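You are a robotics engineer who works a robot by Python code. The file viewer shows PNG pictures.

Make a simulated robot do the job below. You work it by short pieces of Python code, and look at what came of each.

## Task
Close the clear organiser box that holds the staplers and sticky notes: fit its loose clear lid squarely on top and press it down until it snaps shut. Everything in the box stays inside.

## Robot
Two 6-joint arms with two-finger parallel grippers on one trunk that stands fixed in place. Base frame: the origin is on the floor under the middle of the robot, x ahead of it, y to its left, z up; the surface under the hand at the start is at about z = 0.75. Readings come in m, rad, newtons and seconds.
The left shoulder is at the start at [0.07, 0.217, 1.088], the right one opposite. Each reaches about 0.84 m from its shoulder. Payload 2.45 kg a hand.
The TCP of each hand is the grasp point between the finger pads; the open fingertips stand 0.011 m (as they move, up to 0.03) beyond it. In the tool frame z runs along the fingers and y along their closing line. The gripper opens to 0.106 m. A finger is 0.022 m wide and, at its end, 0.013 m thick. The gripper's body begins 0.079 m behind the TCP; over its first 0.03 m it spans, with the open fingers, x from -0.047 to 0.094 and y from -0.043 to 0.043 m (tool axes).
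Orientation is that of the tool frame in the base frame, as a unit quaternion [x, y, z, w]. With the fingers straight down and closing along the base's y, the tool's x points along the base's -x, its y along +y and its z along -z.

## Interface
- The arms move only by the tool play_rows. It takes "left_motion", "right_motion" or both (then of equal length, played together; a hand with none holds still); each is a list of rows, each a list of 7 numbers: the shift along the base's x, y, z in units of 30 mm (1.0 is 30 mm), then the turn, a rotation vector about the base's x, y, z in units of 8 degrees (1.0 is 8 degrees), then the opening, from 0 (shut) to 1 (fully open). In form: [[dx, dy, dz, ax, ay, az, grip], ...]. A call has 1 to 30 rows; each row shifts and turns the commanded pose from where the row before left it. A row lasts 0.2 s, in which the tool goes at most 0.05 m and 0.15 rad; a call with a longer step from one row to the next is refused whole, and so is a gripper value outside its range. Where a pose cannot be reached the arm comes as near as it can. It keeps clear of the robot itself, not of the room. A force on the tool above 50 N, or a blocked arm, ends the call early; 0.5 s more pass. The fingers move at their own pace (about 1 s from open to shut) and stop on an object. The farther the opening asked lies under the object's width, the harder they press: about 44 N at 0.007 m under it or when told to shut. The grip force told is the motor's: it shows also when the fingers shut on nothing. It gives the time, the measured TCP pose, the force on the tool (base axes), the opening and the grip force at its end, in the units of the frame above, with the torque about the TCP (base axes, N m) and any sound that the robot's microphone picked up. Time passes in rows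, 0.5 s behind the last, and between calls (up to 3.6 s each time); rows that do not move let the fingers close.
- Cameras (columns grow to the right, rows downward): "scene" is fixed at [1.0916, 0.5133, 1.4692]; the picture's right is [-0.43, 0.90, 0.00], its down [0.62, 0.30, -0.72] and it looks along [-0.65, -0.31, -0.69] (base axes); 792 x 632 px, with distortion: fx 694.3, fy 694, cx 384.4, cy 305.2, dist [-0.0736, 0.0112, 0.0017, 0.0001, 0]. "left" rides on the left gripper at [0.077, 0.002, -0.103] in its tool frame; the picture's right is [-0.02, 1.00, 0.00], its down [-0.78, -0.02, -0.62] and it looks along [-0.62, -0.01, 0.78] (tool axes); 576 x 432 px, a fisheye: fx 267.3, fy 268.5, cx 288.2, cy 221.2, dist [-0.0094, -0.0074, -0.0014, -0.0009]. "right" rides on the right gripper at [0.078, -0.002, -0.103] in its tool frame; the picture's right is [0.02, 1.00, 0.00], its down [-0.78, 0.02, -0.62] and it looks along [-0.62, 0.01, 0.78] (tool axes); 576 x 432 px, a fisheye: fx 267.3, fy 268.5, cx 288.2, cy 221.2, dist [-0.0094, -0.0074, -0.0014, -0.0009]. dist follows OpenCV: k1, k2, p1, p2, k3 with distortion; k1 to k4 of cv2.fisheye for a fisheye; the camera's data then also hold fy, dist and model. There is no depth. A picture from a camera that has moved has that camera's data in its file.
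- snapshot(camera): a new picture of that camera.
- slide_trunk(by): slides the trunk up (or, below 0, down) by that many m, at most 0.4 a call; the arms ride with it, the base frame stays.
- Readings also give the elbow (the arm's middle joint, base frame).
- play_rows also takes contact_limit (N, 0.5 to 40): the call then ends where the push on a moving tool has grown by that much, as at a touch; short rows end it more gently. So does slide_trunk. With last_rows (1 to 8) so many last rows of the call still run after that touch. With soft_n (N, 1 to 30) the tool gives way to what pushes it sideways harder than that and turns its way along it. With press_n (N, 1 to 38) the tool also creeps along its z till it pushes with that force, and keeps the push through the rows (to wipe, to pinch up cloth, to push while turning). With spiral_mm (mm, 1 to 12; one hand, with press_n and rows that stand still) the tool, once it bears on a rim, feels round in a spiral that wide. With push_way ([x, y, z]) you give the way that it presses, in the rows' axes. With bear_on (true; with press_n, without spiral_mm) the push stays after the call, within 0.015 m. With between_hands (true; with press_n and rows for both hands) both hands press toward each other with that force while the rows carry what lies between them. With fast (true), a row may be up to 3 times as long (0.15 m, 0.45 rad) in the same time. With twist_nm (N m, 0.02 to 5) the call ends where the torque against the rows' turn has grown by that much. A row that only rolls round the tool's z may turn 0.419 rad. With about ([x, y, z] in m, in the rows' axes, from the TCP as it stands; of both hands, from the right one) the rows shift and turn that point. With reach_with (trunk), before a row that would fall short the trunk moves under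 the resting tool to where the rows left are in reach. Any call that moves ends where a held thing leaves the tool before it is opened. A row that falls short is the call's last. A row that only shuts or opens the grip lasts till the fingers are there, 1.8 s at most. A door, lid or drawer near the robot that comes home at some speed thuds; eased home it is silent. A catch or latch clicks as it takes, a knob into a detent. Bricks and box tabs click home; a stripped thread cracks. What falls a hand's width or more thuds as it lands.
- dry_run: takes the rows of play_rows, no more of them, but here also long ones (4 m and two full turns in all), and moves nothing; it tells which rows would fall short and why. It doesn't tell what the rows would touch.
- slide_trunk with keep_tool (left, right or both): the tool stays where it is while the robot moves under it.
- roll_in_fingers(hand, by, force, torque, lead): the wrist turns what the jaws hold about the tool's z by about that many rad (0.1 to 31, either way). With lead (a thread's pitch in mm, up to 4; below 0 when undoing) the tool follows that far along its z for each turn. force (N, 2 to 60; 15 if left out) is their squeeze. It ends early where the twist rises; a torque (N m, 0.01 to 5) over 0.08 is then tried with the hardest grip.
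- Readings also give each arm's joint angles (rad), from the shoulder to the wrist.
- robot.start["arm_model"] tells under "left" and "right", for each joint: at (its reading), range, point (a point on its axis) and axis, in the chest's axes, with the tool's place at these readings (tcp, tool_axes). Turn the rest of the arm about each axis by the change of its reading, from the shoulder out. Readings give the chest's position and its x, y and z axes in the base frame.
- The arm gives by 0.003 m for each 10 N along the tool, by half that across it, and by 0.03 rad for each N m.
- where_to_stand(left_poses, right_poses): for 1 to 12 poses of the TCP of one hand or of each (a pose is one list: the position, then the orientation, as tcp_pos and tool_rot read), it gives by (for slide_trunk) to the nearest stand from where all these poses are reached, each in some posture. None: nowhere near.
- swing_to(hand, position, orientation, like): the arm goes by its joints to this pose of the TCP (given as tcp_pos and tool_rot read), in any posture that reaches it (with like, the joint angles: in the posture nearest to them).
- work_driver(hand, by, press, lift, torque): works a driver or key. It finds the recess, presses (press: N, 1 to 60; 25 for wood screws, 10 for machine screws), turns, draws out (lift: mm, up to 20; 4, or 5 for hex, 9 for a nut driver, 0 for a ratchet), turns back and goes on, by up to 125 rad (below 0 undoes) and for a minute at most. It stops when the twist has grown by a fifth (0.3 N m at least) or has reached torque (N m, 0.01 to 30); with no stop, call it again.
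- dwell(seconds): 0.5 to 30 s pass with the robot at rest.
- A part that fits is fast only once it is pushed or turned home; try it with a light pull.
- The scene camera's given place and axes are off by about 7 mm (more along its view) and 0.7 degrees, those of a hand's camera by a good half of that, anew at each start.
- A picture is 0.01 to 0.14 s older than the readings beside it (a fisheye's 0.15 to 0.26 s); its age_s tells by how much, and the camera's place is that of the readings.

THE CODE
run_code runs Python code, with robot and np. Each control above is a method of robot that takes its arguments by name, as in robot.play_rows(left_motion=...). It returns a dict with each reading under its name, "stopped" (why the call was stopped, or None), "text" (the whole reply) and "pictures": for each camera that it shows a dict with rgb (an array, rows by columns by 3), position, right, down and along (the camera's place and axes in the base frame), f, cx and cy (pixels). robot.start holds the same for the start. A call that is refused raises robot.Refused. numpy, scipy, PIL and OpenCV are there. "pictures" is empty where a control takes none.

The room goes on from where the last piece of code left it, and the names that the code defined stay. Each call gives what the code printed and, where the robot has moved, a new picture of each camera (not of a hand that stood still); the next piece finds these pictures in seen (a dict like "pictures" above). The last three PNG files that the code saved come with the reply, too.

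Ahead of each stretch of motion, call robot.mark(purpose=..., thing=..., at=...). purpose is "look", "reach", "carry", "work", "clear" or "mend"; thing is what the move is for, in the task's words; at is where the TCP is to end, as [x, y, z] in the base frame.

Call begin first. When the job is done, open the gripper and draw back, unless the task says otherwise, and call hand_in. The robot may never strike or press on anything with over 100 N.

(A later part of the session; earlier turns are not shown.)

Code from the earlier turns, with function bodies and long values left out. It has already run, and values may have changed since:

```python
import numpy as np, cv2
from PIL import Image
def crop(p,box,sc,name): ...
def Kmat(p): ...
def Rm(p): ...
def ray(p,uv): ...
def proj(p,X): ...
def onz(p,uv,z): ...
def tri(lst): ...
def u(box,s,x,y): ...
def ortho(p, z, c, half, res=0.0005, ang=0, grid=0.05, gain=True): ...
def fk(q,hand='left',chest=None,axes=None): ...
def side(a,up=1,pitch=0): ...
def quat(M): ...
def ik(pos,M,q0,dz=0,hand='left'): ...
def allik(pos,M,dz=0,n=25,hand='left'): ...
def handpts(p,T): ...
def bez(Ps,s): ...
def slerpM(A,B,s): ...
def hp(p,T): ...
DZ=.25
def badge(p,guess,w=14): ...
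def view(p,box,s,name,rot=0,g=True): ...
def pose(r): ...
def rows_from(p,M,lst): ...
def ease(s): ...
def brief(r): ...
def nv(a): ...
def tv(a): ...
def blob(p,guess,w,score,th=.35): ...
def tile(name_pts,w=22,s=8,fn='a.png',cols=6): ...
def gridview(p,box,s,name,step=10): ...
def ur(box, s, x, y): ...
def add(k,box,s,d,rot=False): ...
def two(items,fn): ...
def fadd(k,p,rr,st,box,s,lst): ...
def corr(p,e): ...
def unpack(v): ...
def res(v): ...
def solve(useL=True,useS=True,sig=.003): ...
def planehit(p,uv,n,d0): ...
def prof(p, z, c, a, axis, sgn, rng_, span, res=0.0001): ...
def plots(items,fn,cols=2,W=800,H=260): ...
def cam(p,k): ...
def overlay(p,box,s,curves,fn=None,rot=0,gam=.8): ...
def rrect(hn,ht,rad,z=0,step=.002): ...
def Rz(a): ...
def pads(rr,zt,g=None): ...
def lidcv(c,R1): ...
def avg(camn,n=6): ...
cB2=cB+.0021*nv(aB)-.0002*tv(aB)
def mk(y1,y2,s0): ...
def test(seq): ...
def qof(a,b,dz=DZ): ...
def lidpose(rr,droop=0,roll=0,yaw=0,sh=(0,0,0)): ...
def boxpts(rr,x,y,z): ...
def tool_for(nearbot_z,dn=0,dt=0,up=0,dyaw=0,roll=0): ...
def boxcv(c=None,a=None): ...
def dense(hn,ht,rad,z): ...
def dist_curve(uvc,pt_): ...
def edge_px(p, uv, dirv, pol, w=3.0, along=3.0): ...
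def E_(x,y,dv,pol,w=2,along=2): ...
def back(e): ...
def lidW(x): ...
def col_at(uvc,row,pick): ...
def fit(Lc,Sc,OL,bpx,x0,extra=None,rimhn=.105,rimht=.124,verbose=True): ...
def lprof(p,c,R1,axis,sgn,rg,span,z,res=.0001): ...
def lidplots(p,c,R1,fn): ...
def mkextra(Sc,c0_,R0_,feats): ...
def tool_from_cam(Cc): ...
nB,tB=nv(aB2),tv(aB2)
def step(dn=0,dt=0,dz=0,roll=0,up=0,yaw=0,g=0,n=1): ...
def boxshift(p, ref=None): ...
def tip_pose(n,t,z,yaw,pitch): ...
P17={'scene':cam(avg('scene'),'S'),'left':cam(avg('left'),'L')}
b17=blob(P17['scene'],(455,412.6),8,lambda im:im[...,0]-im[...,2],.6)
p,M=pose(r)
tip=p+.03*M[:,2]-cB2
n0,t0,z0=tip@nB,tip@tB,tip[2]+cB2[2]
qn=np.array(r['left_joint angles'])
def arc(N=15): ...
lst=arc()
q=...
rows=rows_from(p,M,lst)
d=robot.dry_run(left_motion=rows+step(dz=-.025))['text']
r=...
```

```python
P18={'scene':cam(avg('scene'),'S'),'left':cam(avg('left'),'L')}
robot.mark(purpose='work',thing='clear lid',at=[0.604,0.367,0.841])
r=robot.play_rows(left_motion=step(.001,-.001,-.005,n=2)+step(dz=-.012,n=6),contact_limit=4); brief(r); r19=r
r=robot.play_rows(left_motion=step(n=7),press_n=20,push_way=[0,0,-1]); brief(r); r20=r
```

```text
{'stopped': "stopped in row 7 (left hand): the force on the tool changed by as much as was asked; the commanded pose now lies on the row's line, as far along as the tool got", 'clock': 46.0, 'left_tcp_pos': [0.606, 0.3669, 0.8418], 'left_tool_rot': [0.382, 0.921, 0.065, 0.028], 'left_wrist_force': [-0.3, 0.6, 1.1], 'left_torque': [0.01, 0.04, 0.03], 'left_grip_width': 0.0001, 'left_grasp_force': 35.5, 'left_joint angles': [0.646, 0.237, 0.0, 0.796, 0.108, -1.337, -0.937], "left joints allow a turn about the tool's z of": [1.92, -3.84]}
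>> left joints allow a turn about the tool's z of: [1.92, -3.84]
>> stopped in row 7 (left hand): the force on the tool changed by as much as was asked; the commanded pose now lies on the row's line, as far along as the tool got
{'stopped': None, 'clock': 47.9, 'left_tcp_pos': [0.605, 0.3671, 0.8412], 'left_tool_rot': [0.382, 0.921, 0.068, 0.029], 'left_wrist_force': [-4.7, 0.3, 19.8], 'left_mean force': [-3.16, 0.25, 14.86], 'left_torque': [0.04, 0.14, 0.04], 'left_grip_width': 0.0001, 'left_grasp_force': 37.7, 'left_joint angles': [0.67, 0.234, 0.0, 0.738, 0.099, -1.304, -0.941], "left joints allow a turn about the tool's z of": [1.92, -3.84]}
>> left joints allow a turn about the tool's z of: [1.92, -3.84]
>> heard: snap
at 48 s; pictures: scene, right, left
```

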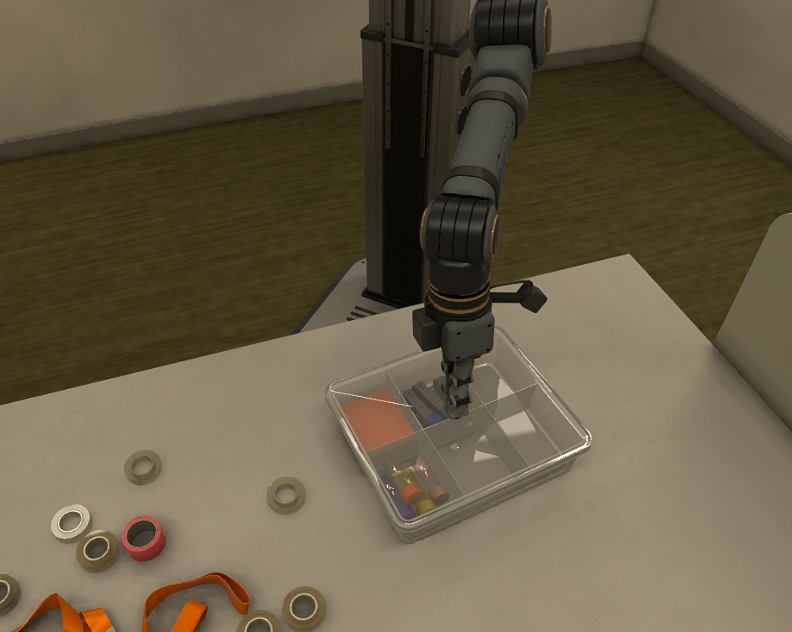

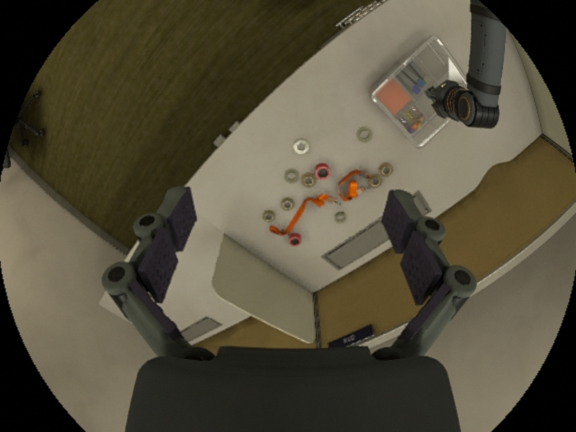

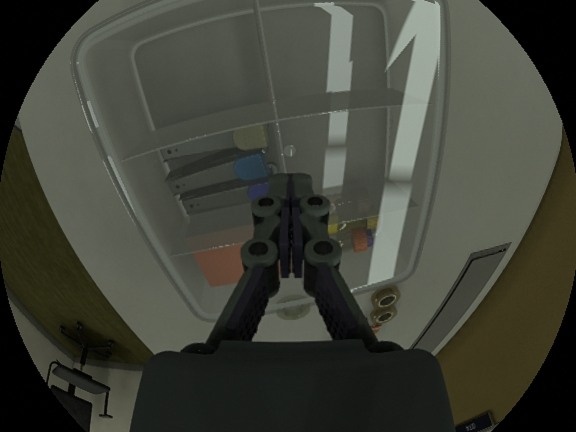

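```python
print(r20['text'])
P20={'scene':cam(avg('scene'),'S')}
print('box shift',boxshift(P18['scene']),boxshift(P20['scene']))
c,R1=lidW([.0025,0,.8128,0,0,-.27])
plots(lidplots(P18['scene'],c,R1,None)+lidplots(P20['scene'],c,R1,None),'a.png')
T=[np.hstack([overlay(q['scene'],b,8,[]) for b in ((315,365,370,420),(380,490,435,545),(545,415,600,470),(475,315,530,370))]) for q in (P18,P20)]
Image.fromarray(np.vstack(T)).save('b.png')
```

```text
clock: 47.9
left_tcp_pos: [0.605, 0.3671, 0.8412]
left_tool_rot: [0.382, 0.921, 0.068, 0.029]
left_wrist_force: [-4.7, 0.3, 19.8]
left_mean force: [-3.16, 0.25, 14.86]
left_torque: [0.04, 0.14, 0.04]
left_grip_width: 0.0001
left_grasp_force: 37.7
left_joint angles: [0.67, 0.234, 0.0, 0.738, 0.099, -1.304, -0.941]
left_elbow: [0.273, 0.2858, 1.1307]
right_tcp_pos: [0.6034, 0.0099, 1.345]
right_tool_rot: [0.0, 1.0, 0.0, 0.0]
right_wrist_force: [0.0, 0.5, -0.1]
right_mean force: [-0.27, 0.02, 0.17]
right_torque: [-0.03, 0.0, -0.01]
right_grip_width: 0.1059
right_grasp_force: 0.0
right_joint angles: [1.944, -0.375, 0.0, 0.045, 0.143, -1.962, 0.405]
right_elbow: [0.3192, -0.1084, 1.4665]
left joints allow a turn about the tool's z of: [1.92, -3.84]
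trunk travel left (down, up): [-0.811, 0.129]
chest position: [-0.0001, -0.0002, 1.3386]
chest axes: [[1.0, 0.0, -0.0001], [0.0, 1.0, 0.0005], [0.0001, -0.0005, 1.0]]
heard: snap
box shift [np.float64(2.5), np.float64(1.6), np.float64(-0.5), np.float64(-0.30000000000000004), np.float64(0.30000000000000004)] [np.float64(2.6), np.float64(1.7000000000000002), np.float64(-0.6000000000000001), np.float64(-0.4), np.float64(0.2)]
at 48 s; pictures: a.png, b.png
```

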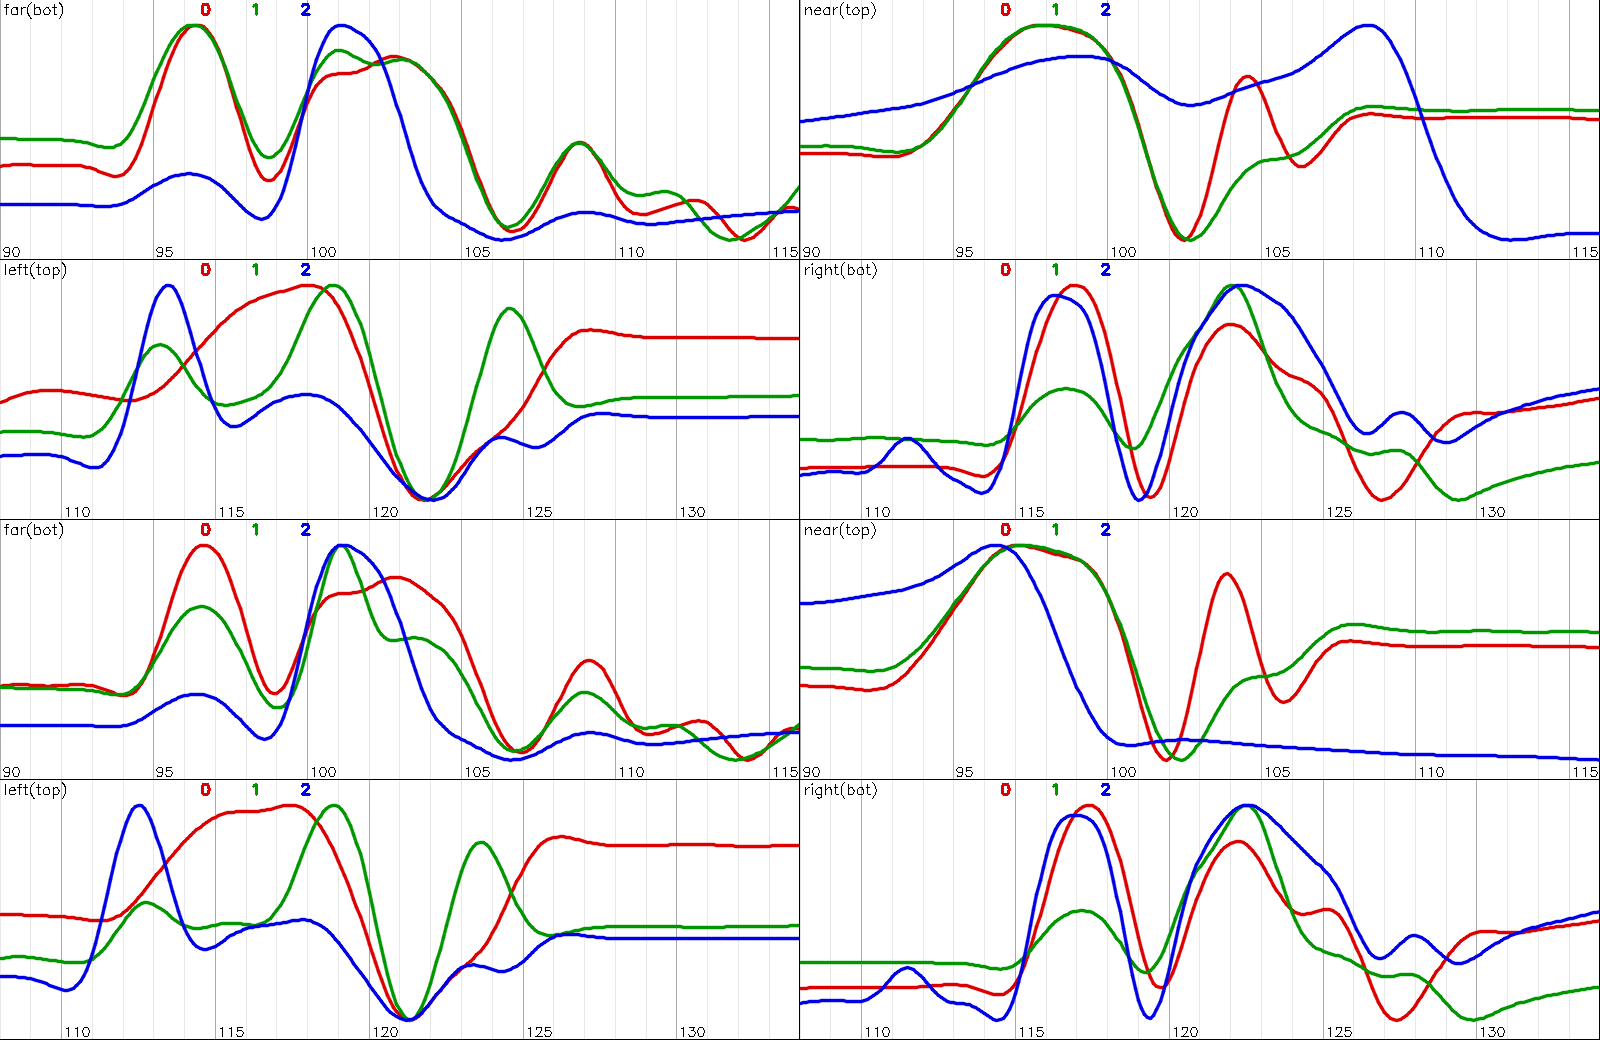

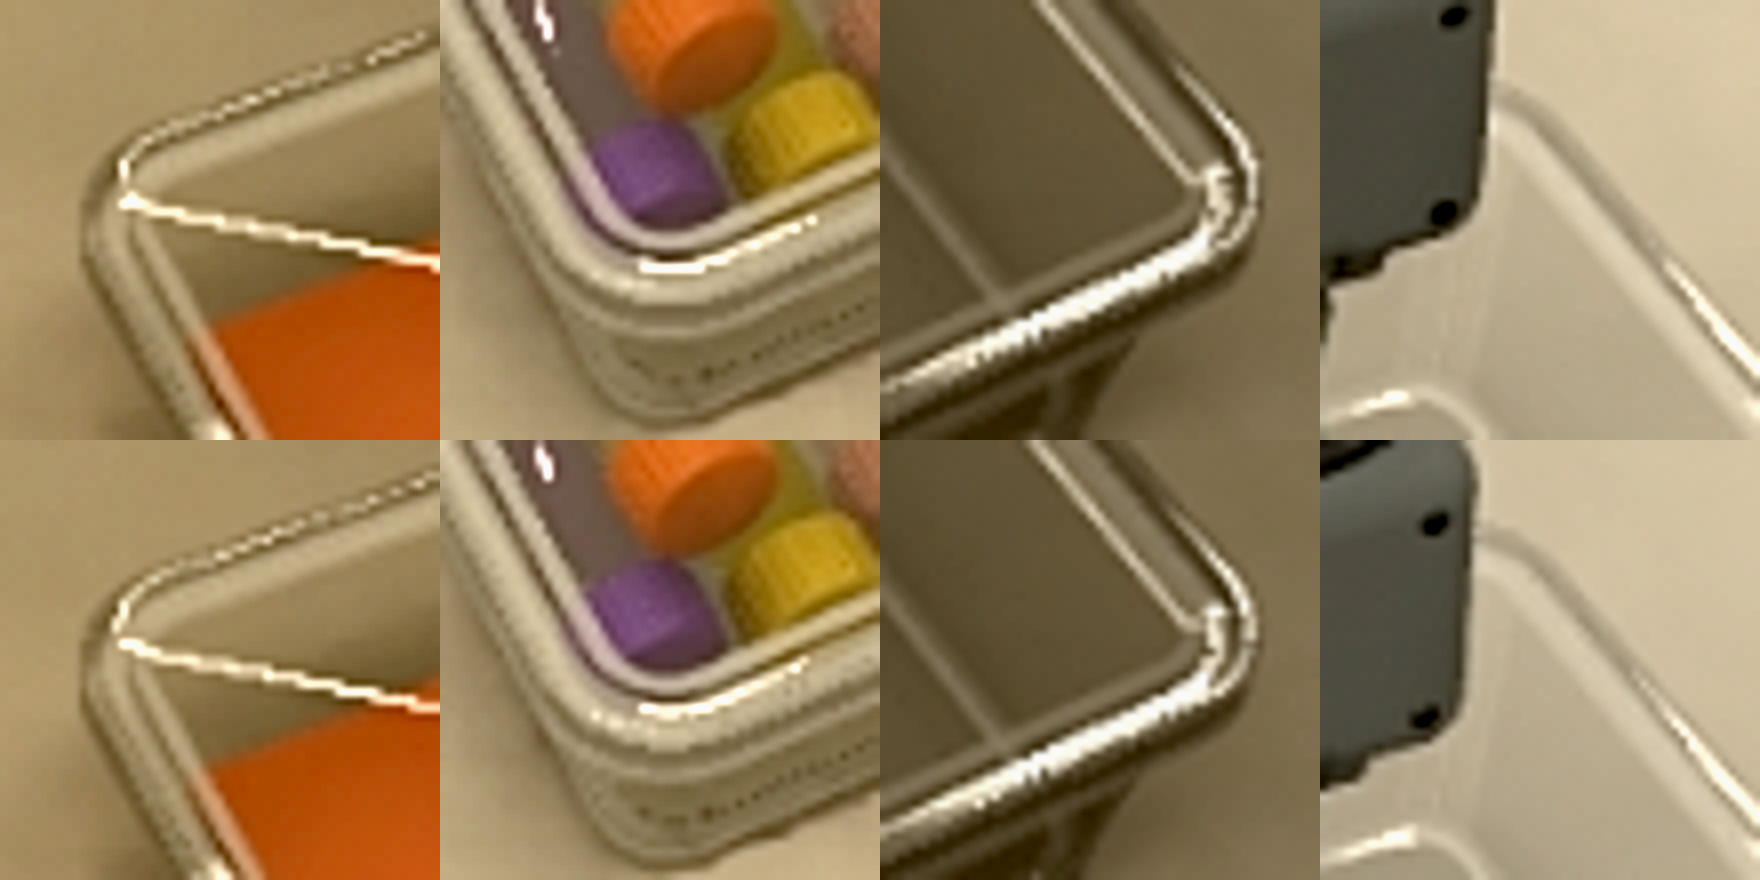

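```python
p,M=pose(r); N=9; pe=p+np.array([-.13,.0,.14])
lst=[(bez([p,p+[0,0,.09],pe],ease(i/N)),M,float(np.clip((i-2)/5,0,1))) for i in range(1,N+1)]
rows=rows_from(p,M,lst); d=robot.dry_run(left_motion=rows)['text']; print(d)
if 'every row' in d:
    robot.mark(purpose='clear',thing='clear lid',at=[float(v) for v in pe])
    r=robot.play_rows(left_motion=rows); brief(r)
    P21={'scene':cam(avg('scene'),'S'),'left':cam(avg('left'),'L')}
    print('box shift',boxshift(P21['scene']))
    plots(lidplots(P20['scene'],c,R1,None)+lidplots(P21['scene'],c,R1,None),'a.png')
    overlay(P21['scene'],(310,290,605,550),5,[],'b.png')
    overlay(P21['left'],(100,0,480,345),4,[],'c.png')
```

```text
every row is in reach
{'stopped': None, 'clock': 50.2, 'left_tcp_pos': [0.4757, 0.3668, 0.9711], 'left_tool_rot': [0.382, 0.922, 0.065, 0.029], 'left_wrist_force': [0.1, 0.9, 0.9], 'left_torque': [0.02, 0.02, -0.01], 'left_grip_width': 0.1061, 'left_grasp_force': 0.1, 'left_joint angles': [0.166, 0.543, 0.0, 1.82, 0.463, -1.857, -0.686], "left joints allow a turn about the tool's z of": [2.269, -3.665]}
>> left joints allow a turn about the tool's z of: [2.269, -3.665]
box shift [np.float64(2.4000000000000004), np.float64(1.7000000000000002), np.float64(-1.4000000000000001), np.float64(-0.4), np.float64(0.2)]
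at 50 s; pictures: scene, right, left, a.png, b.png, c.png
```

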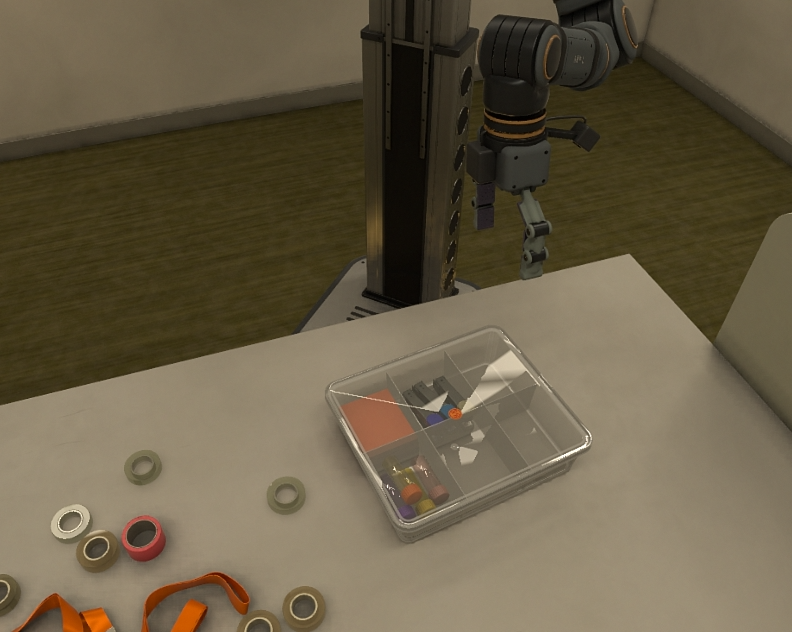

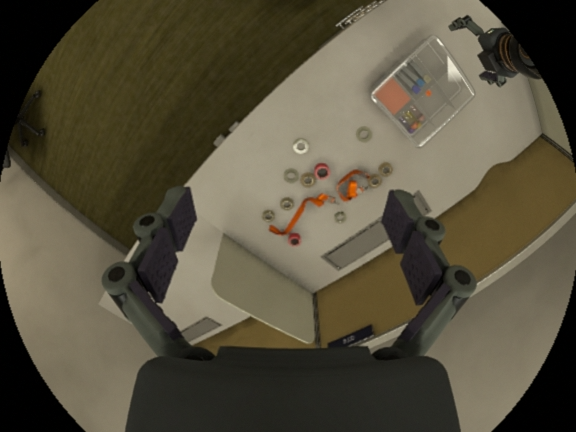

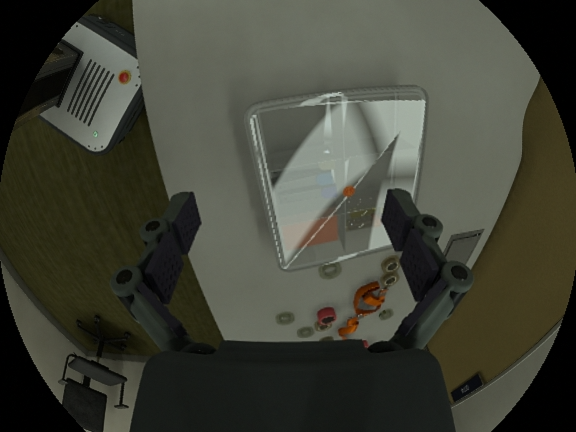

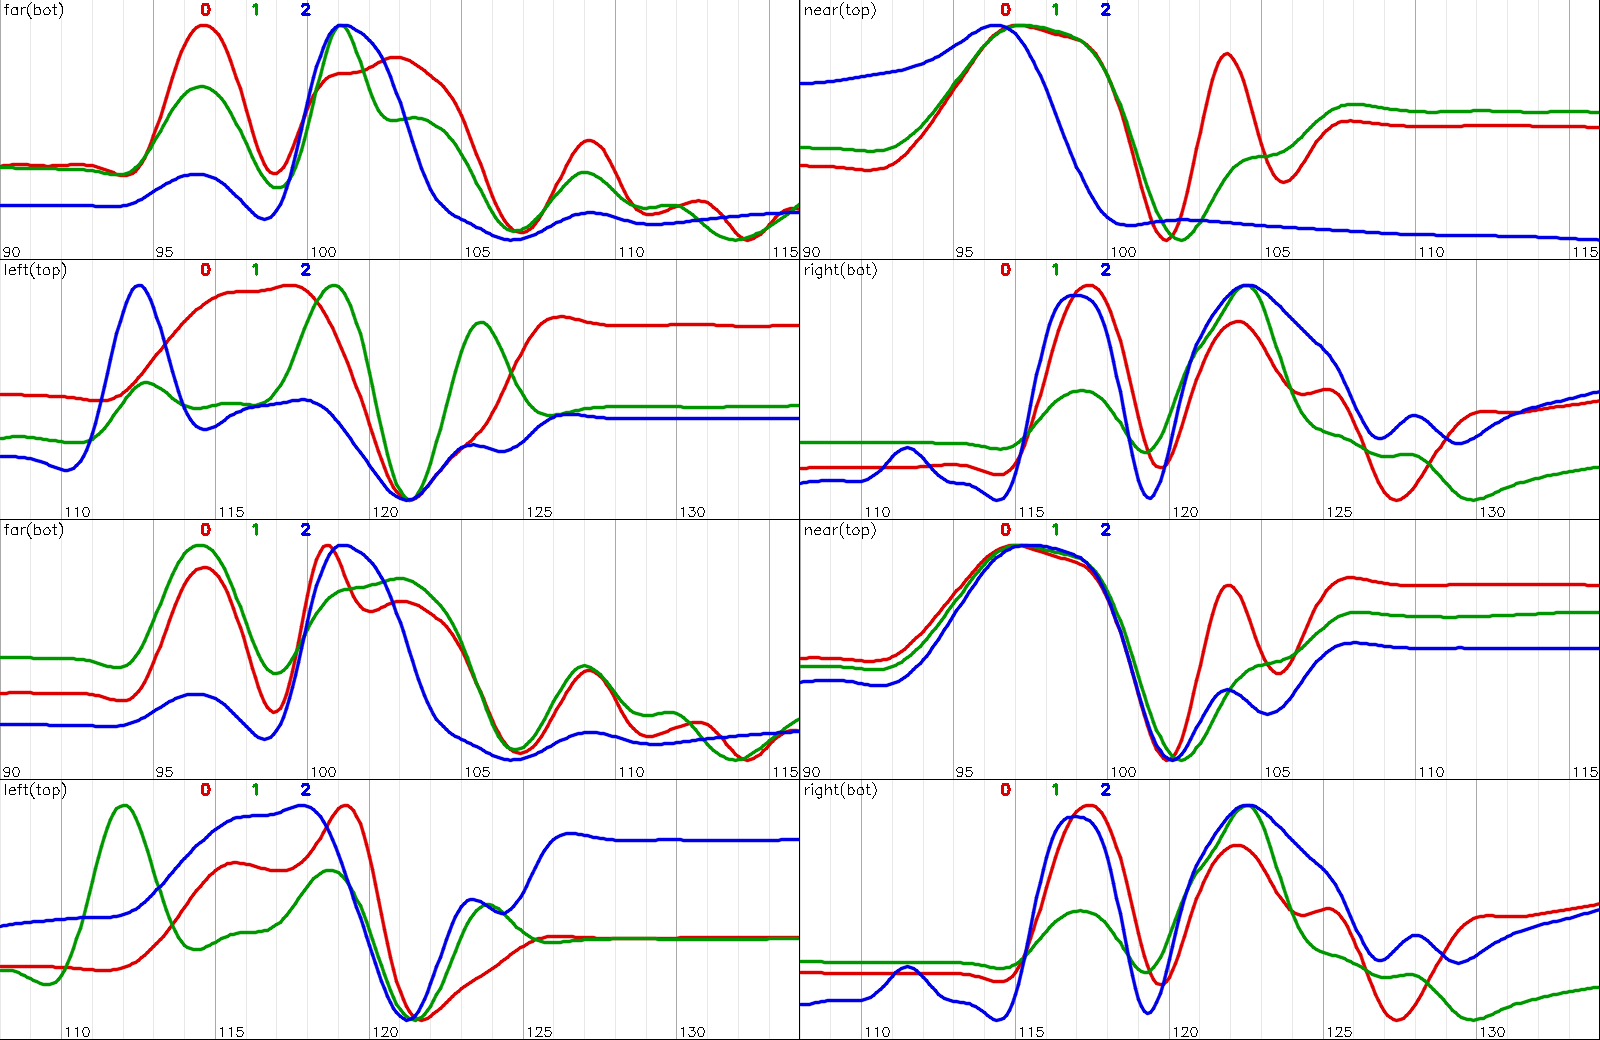

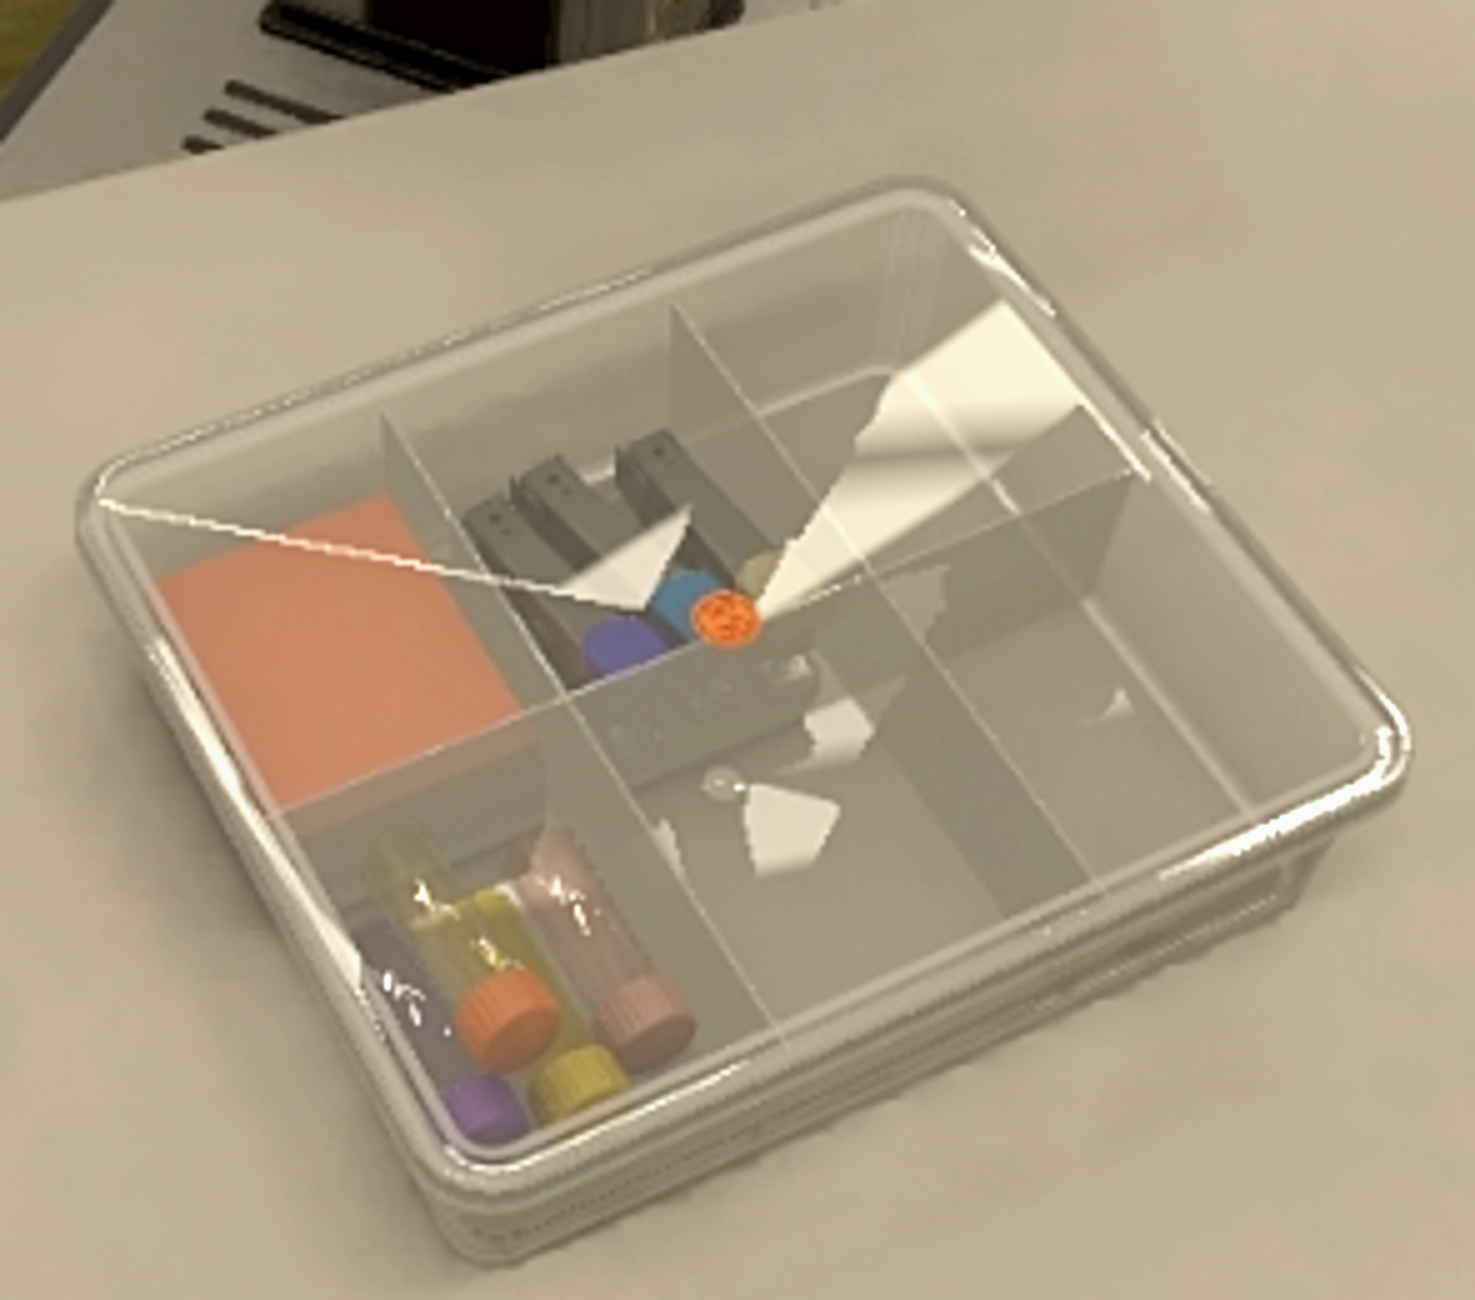

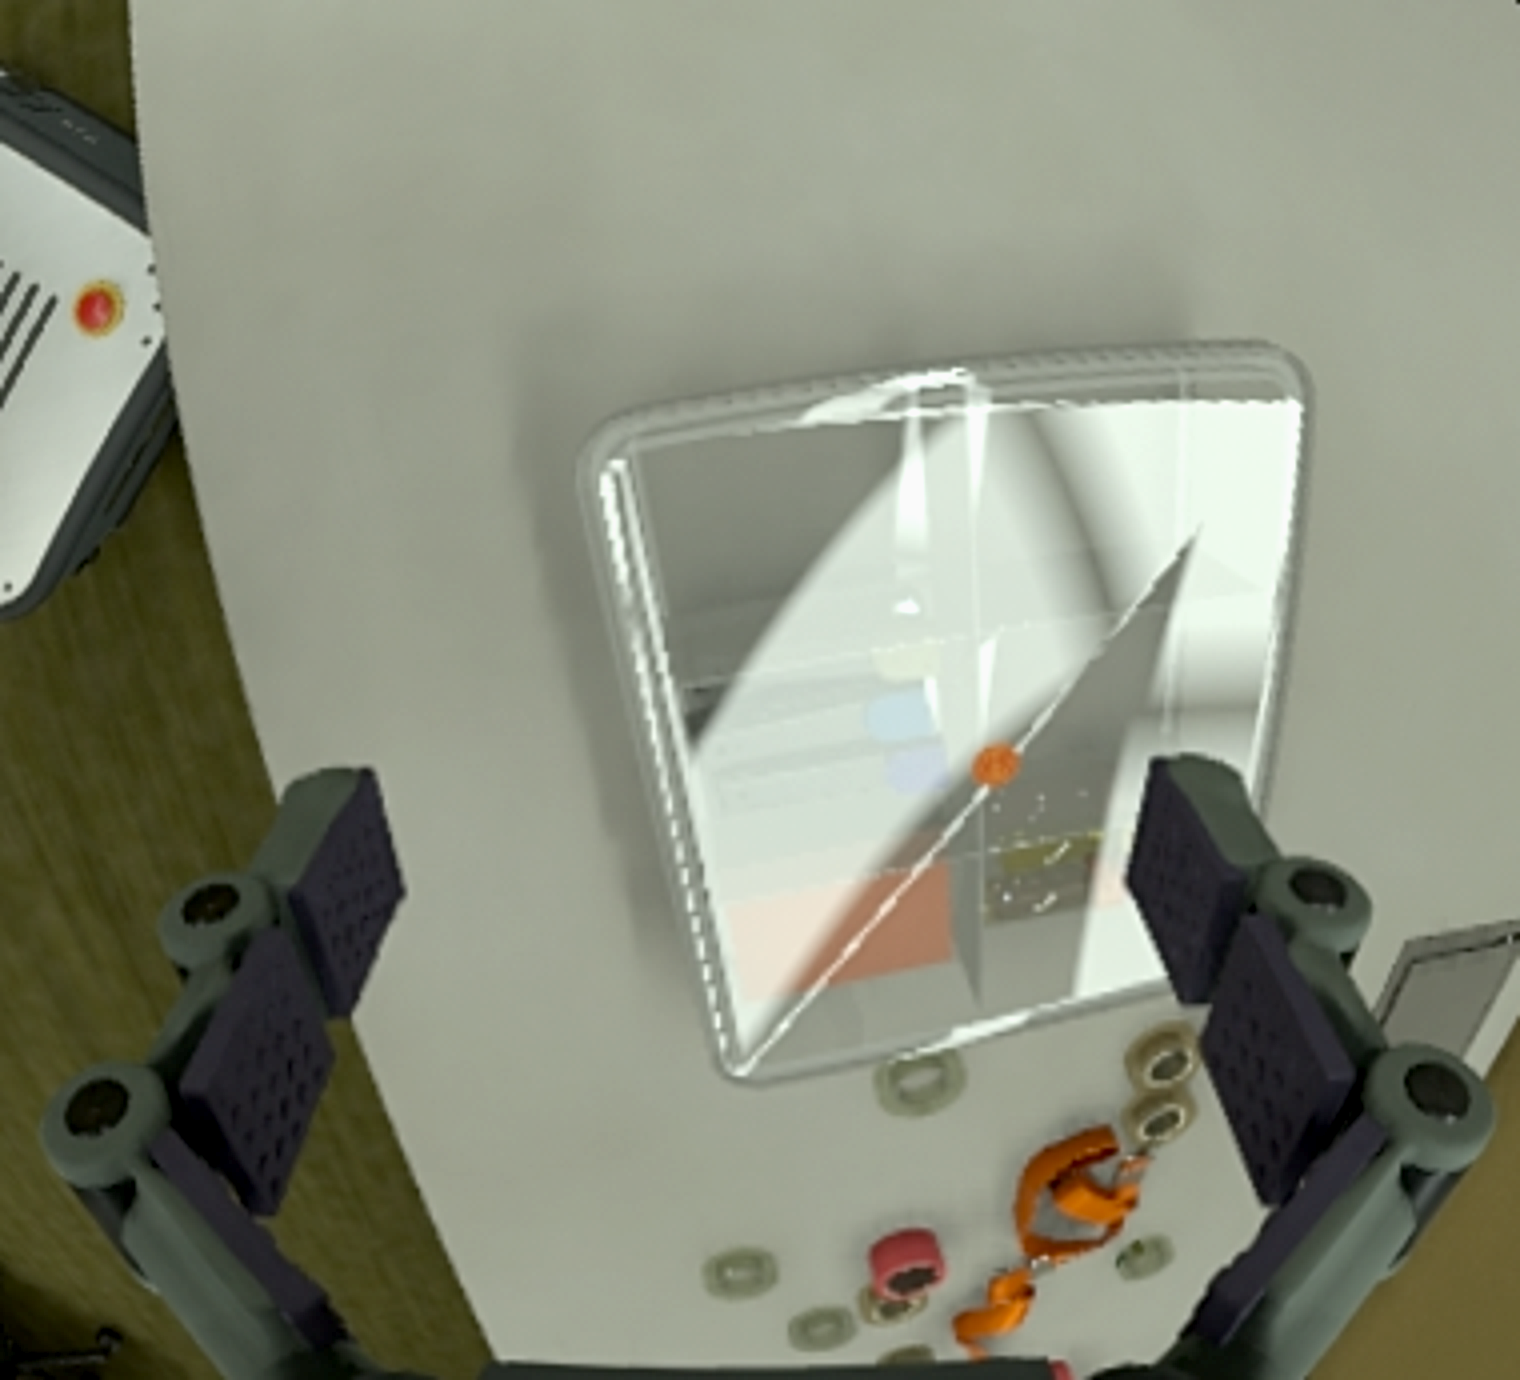

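Request:
hand_in()

```text
Handed in.
```

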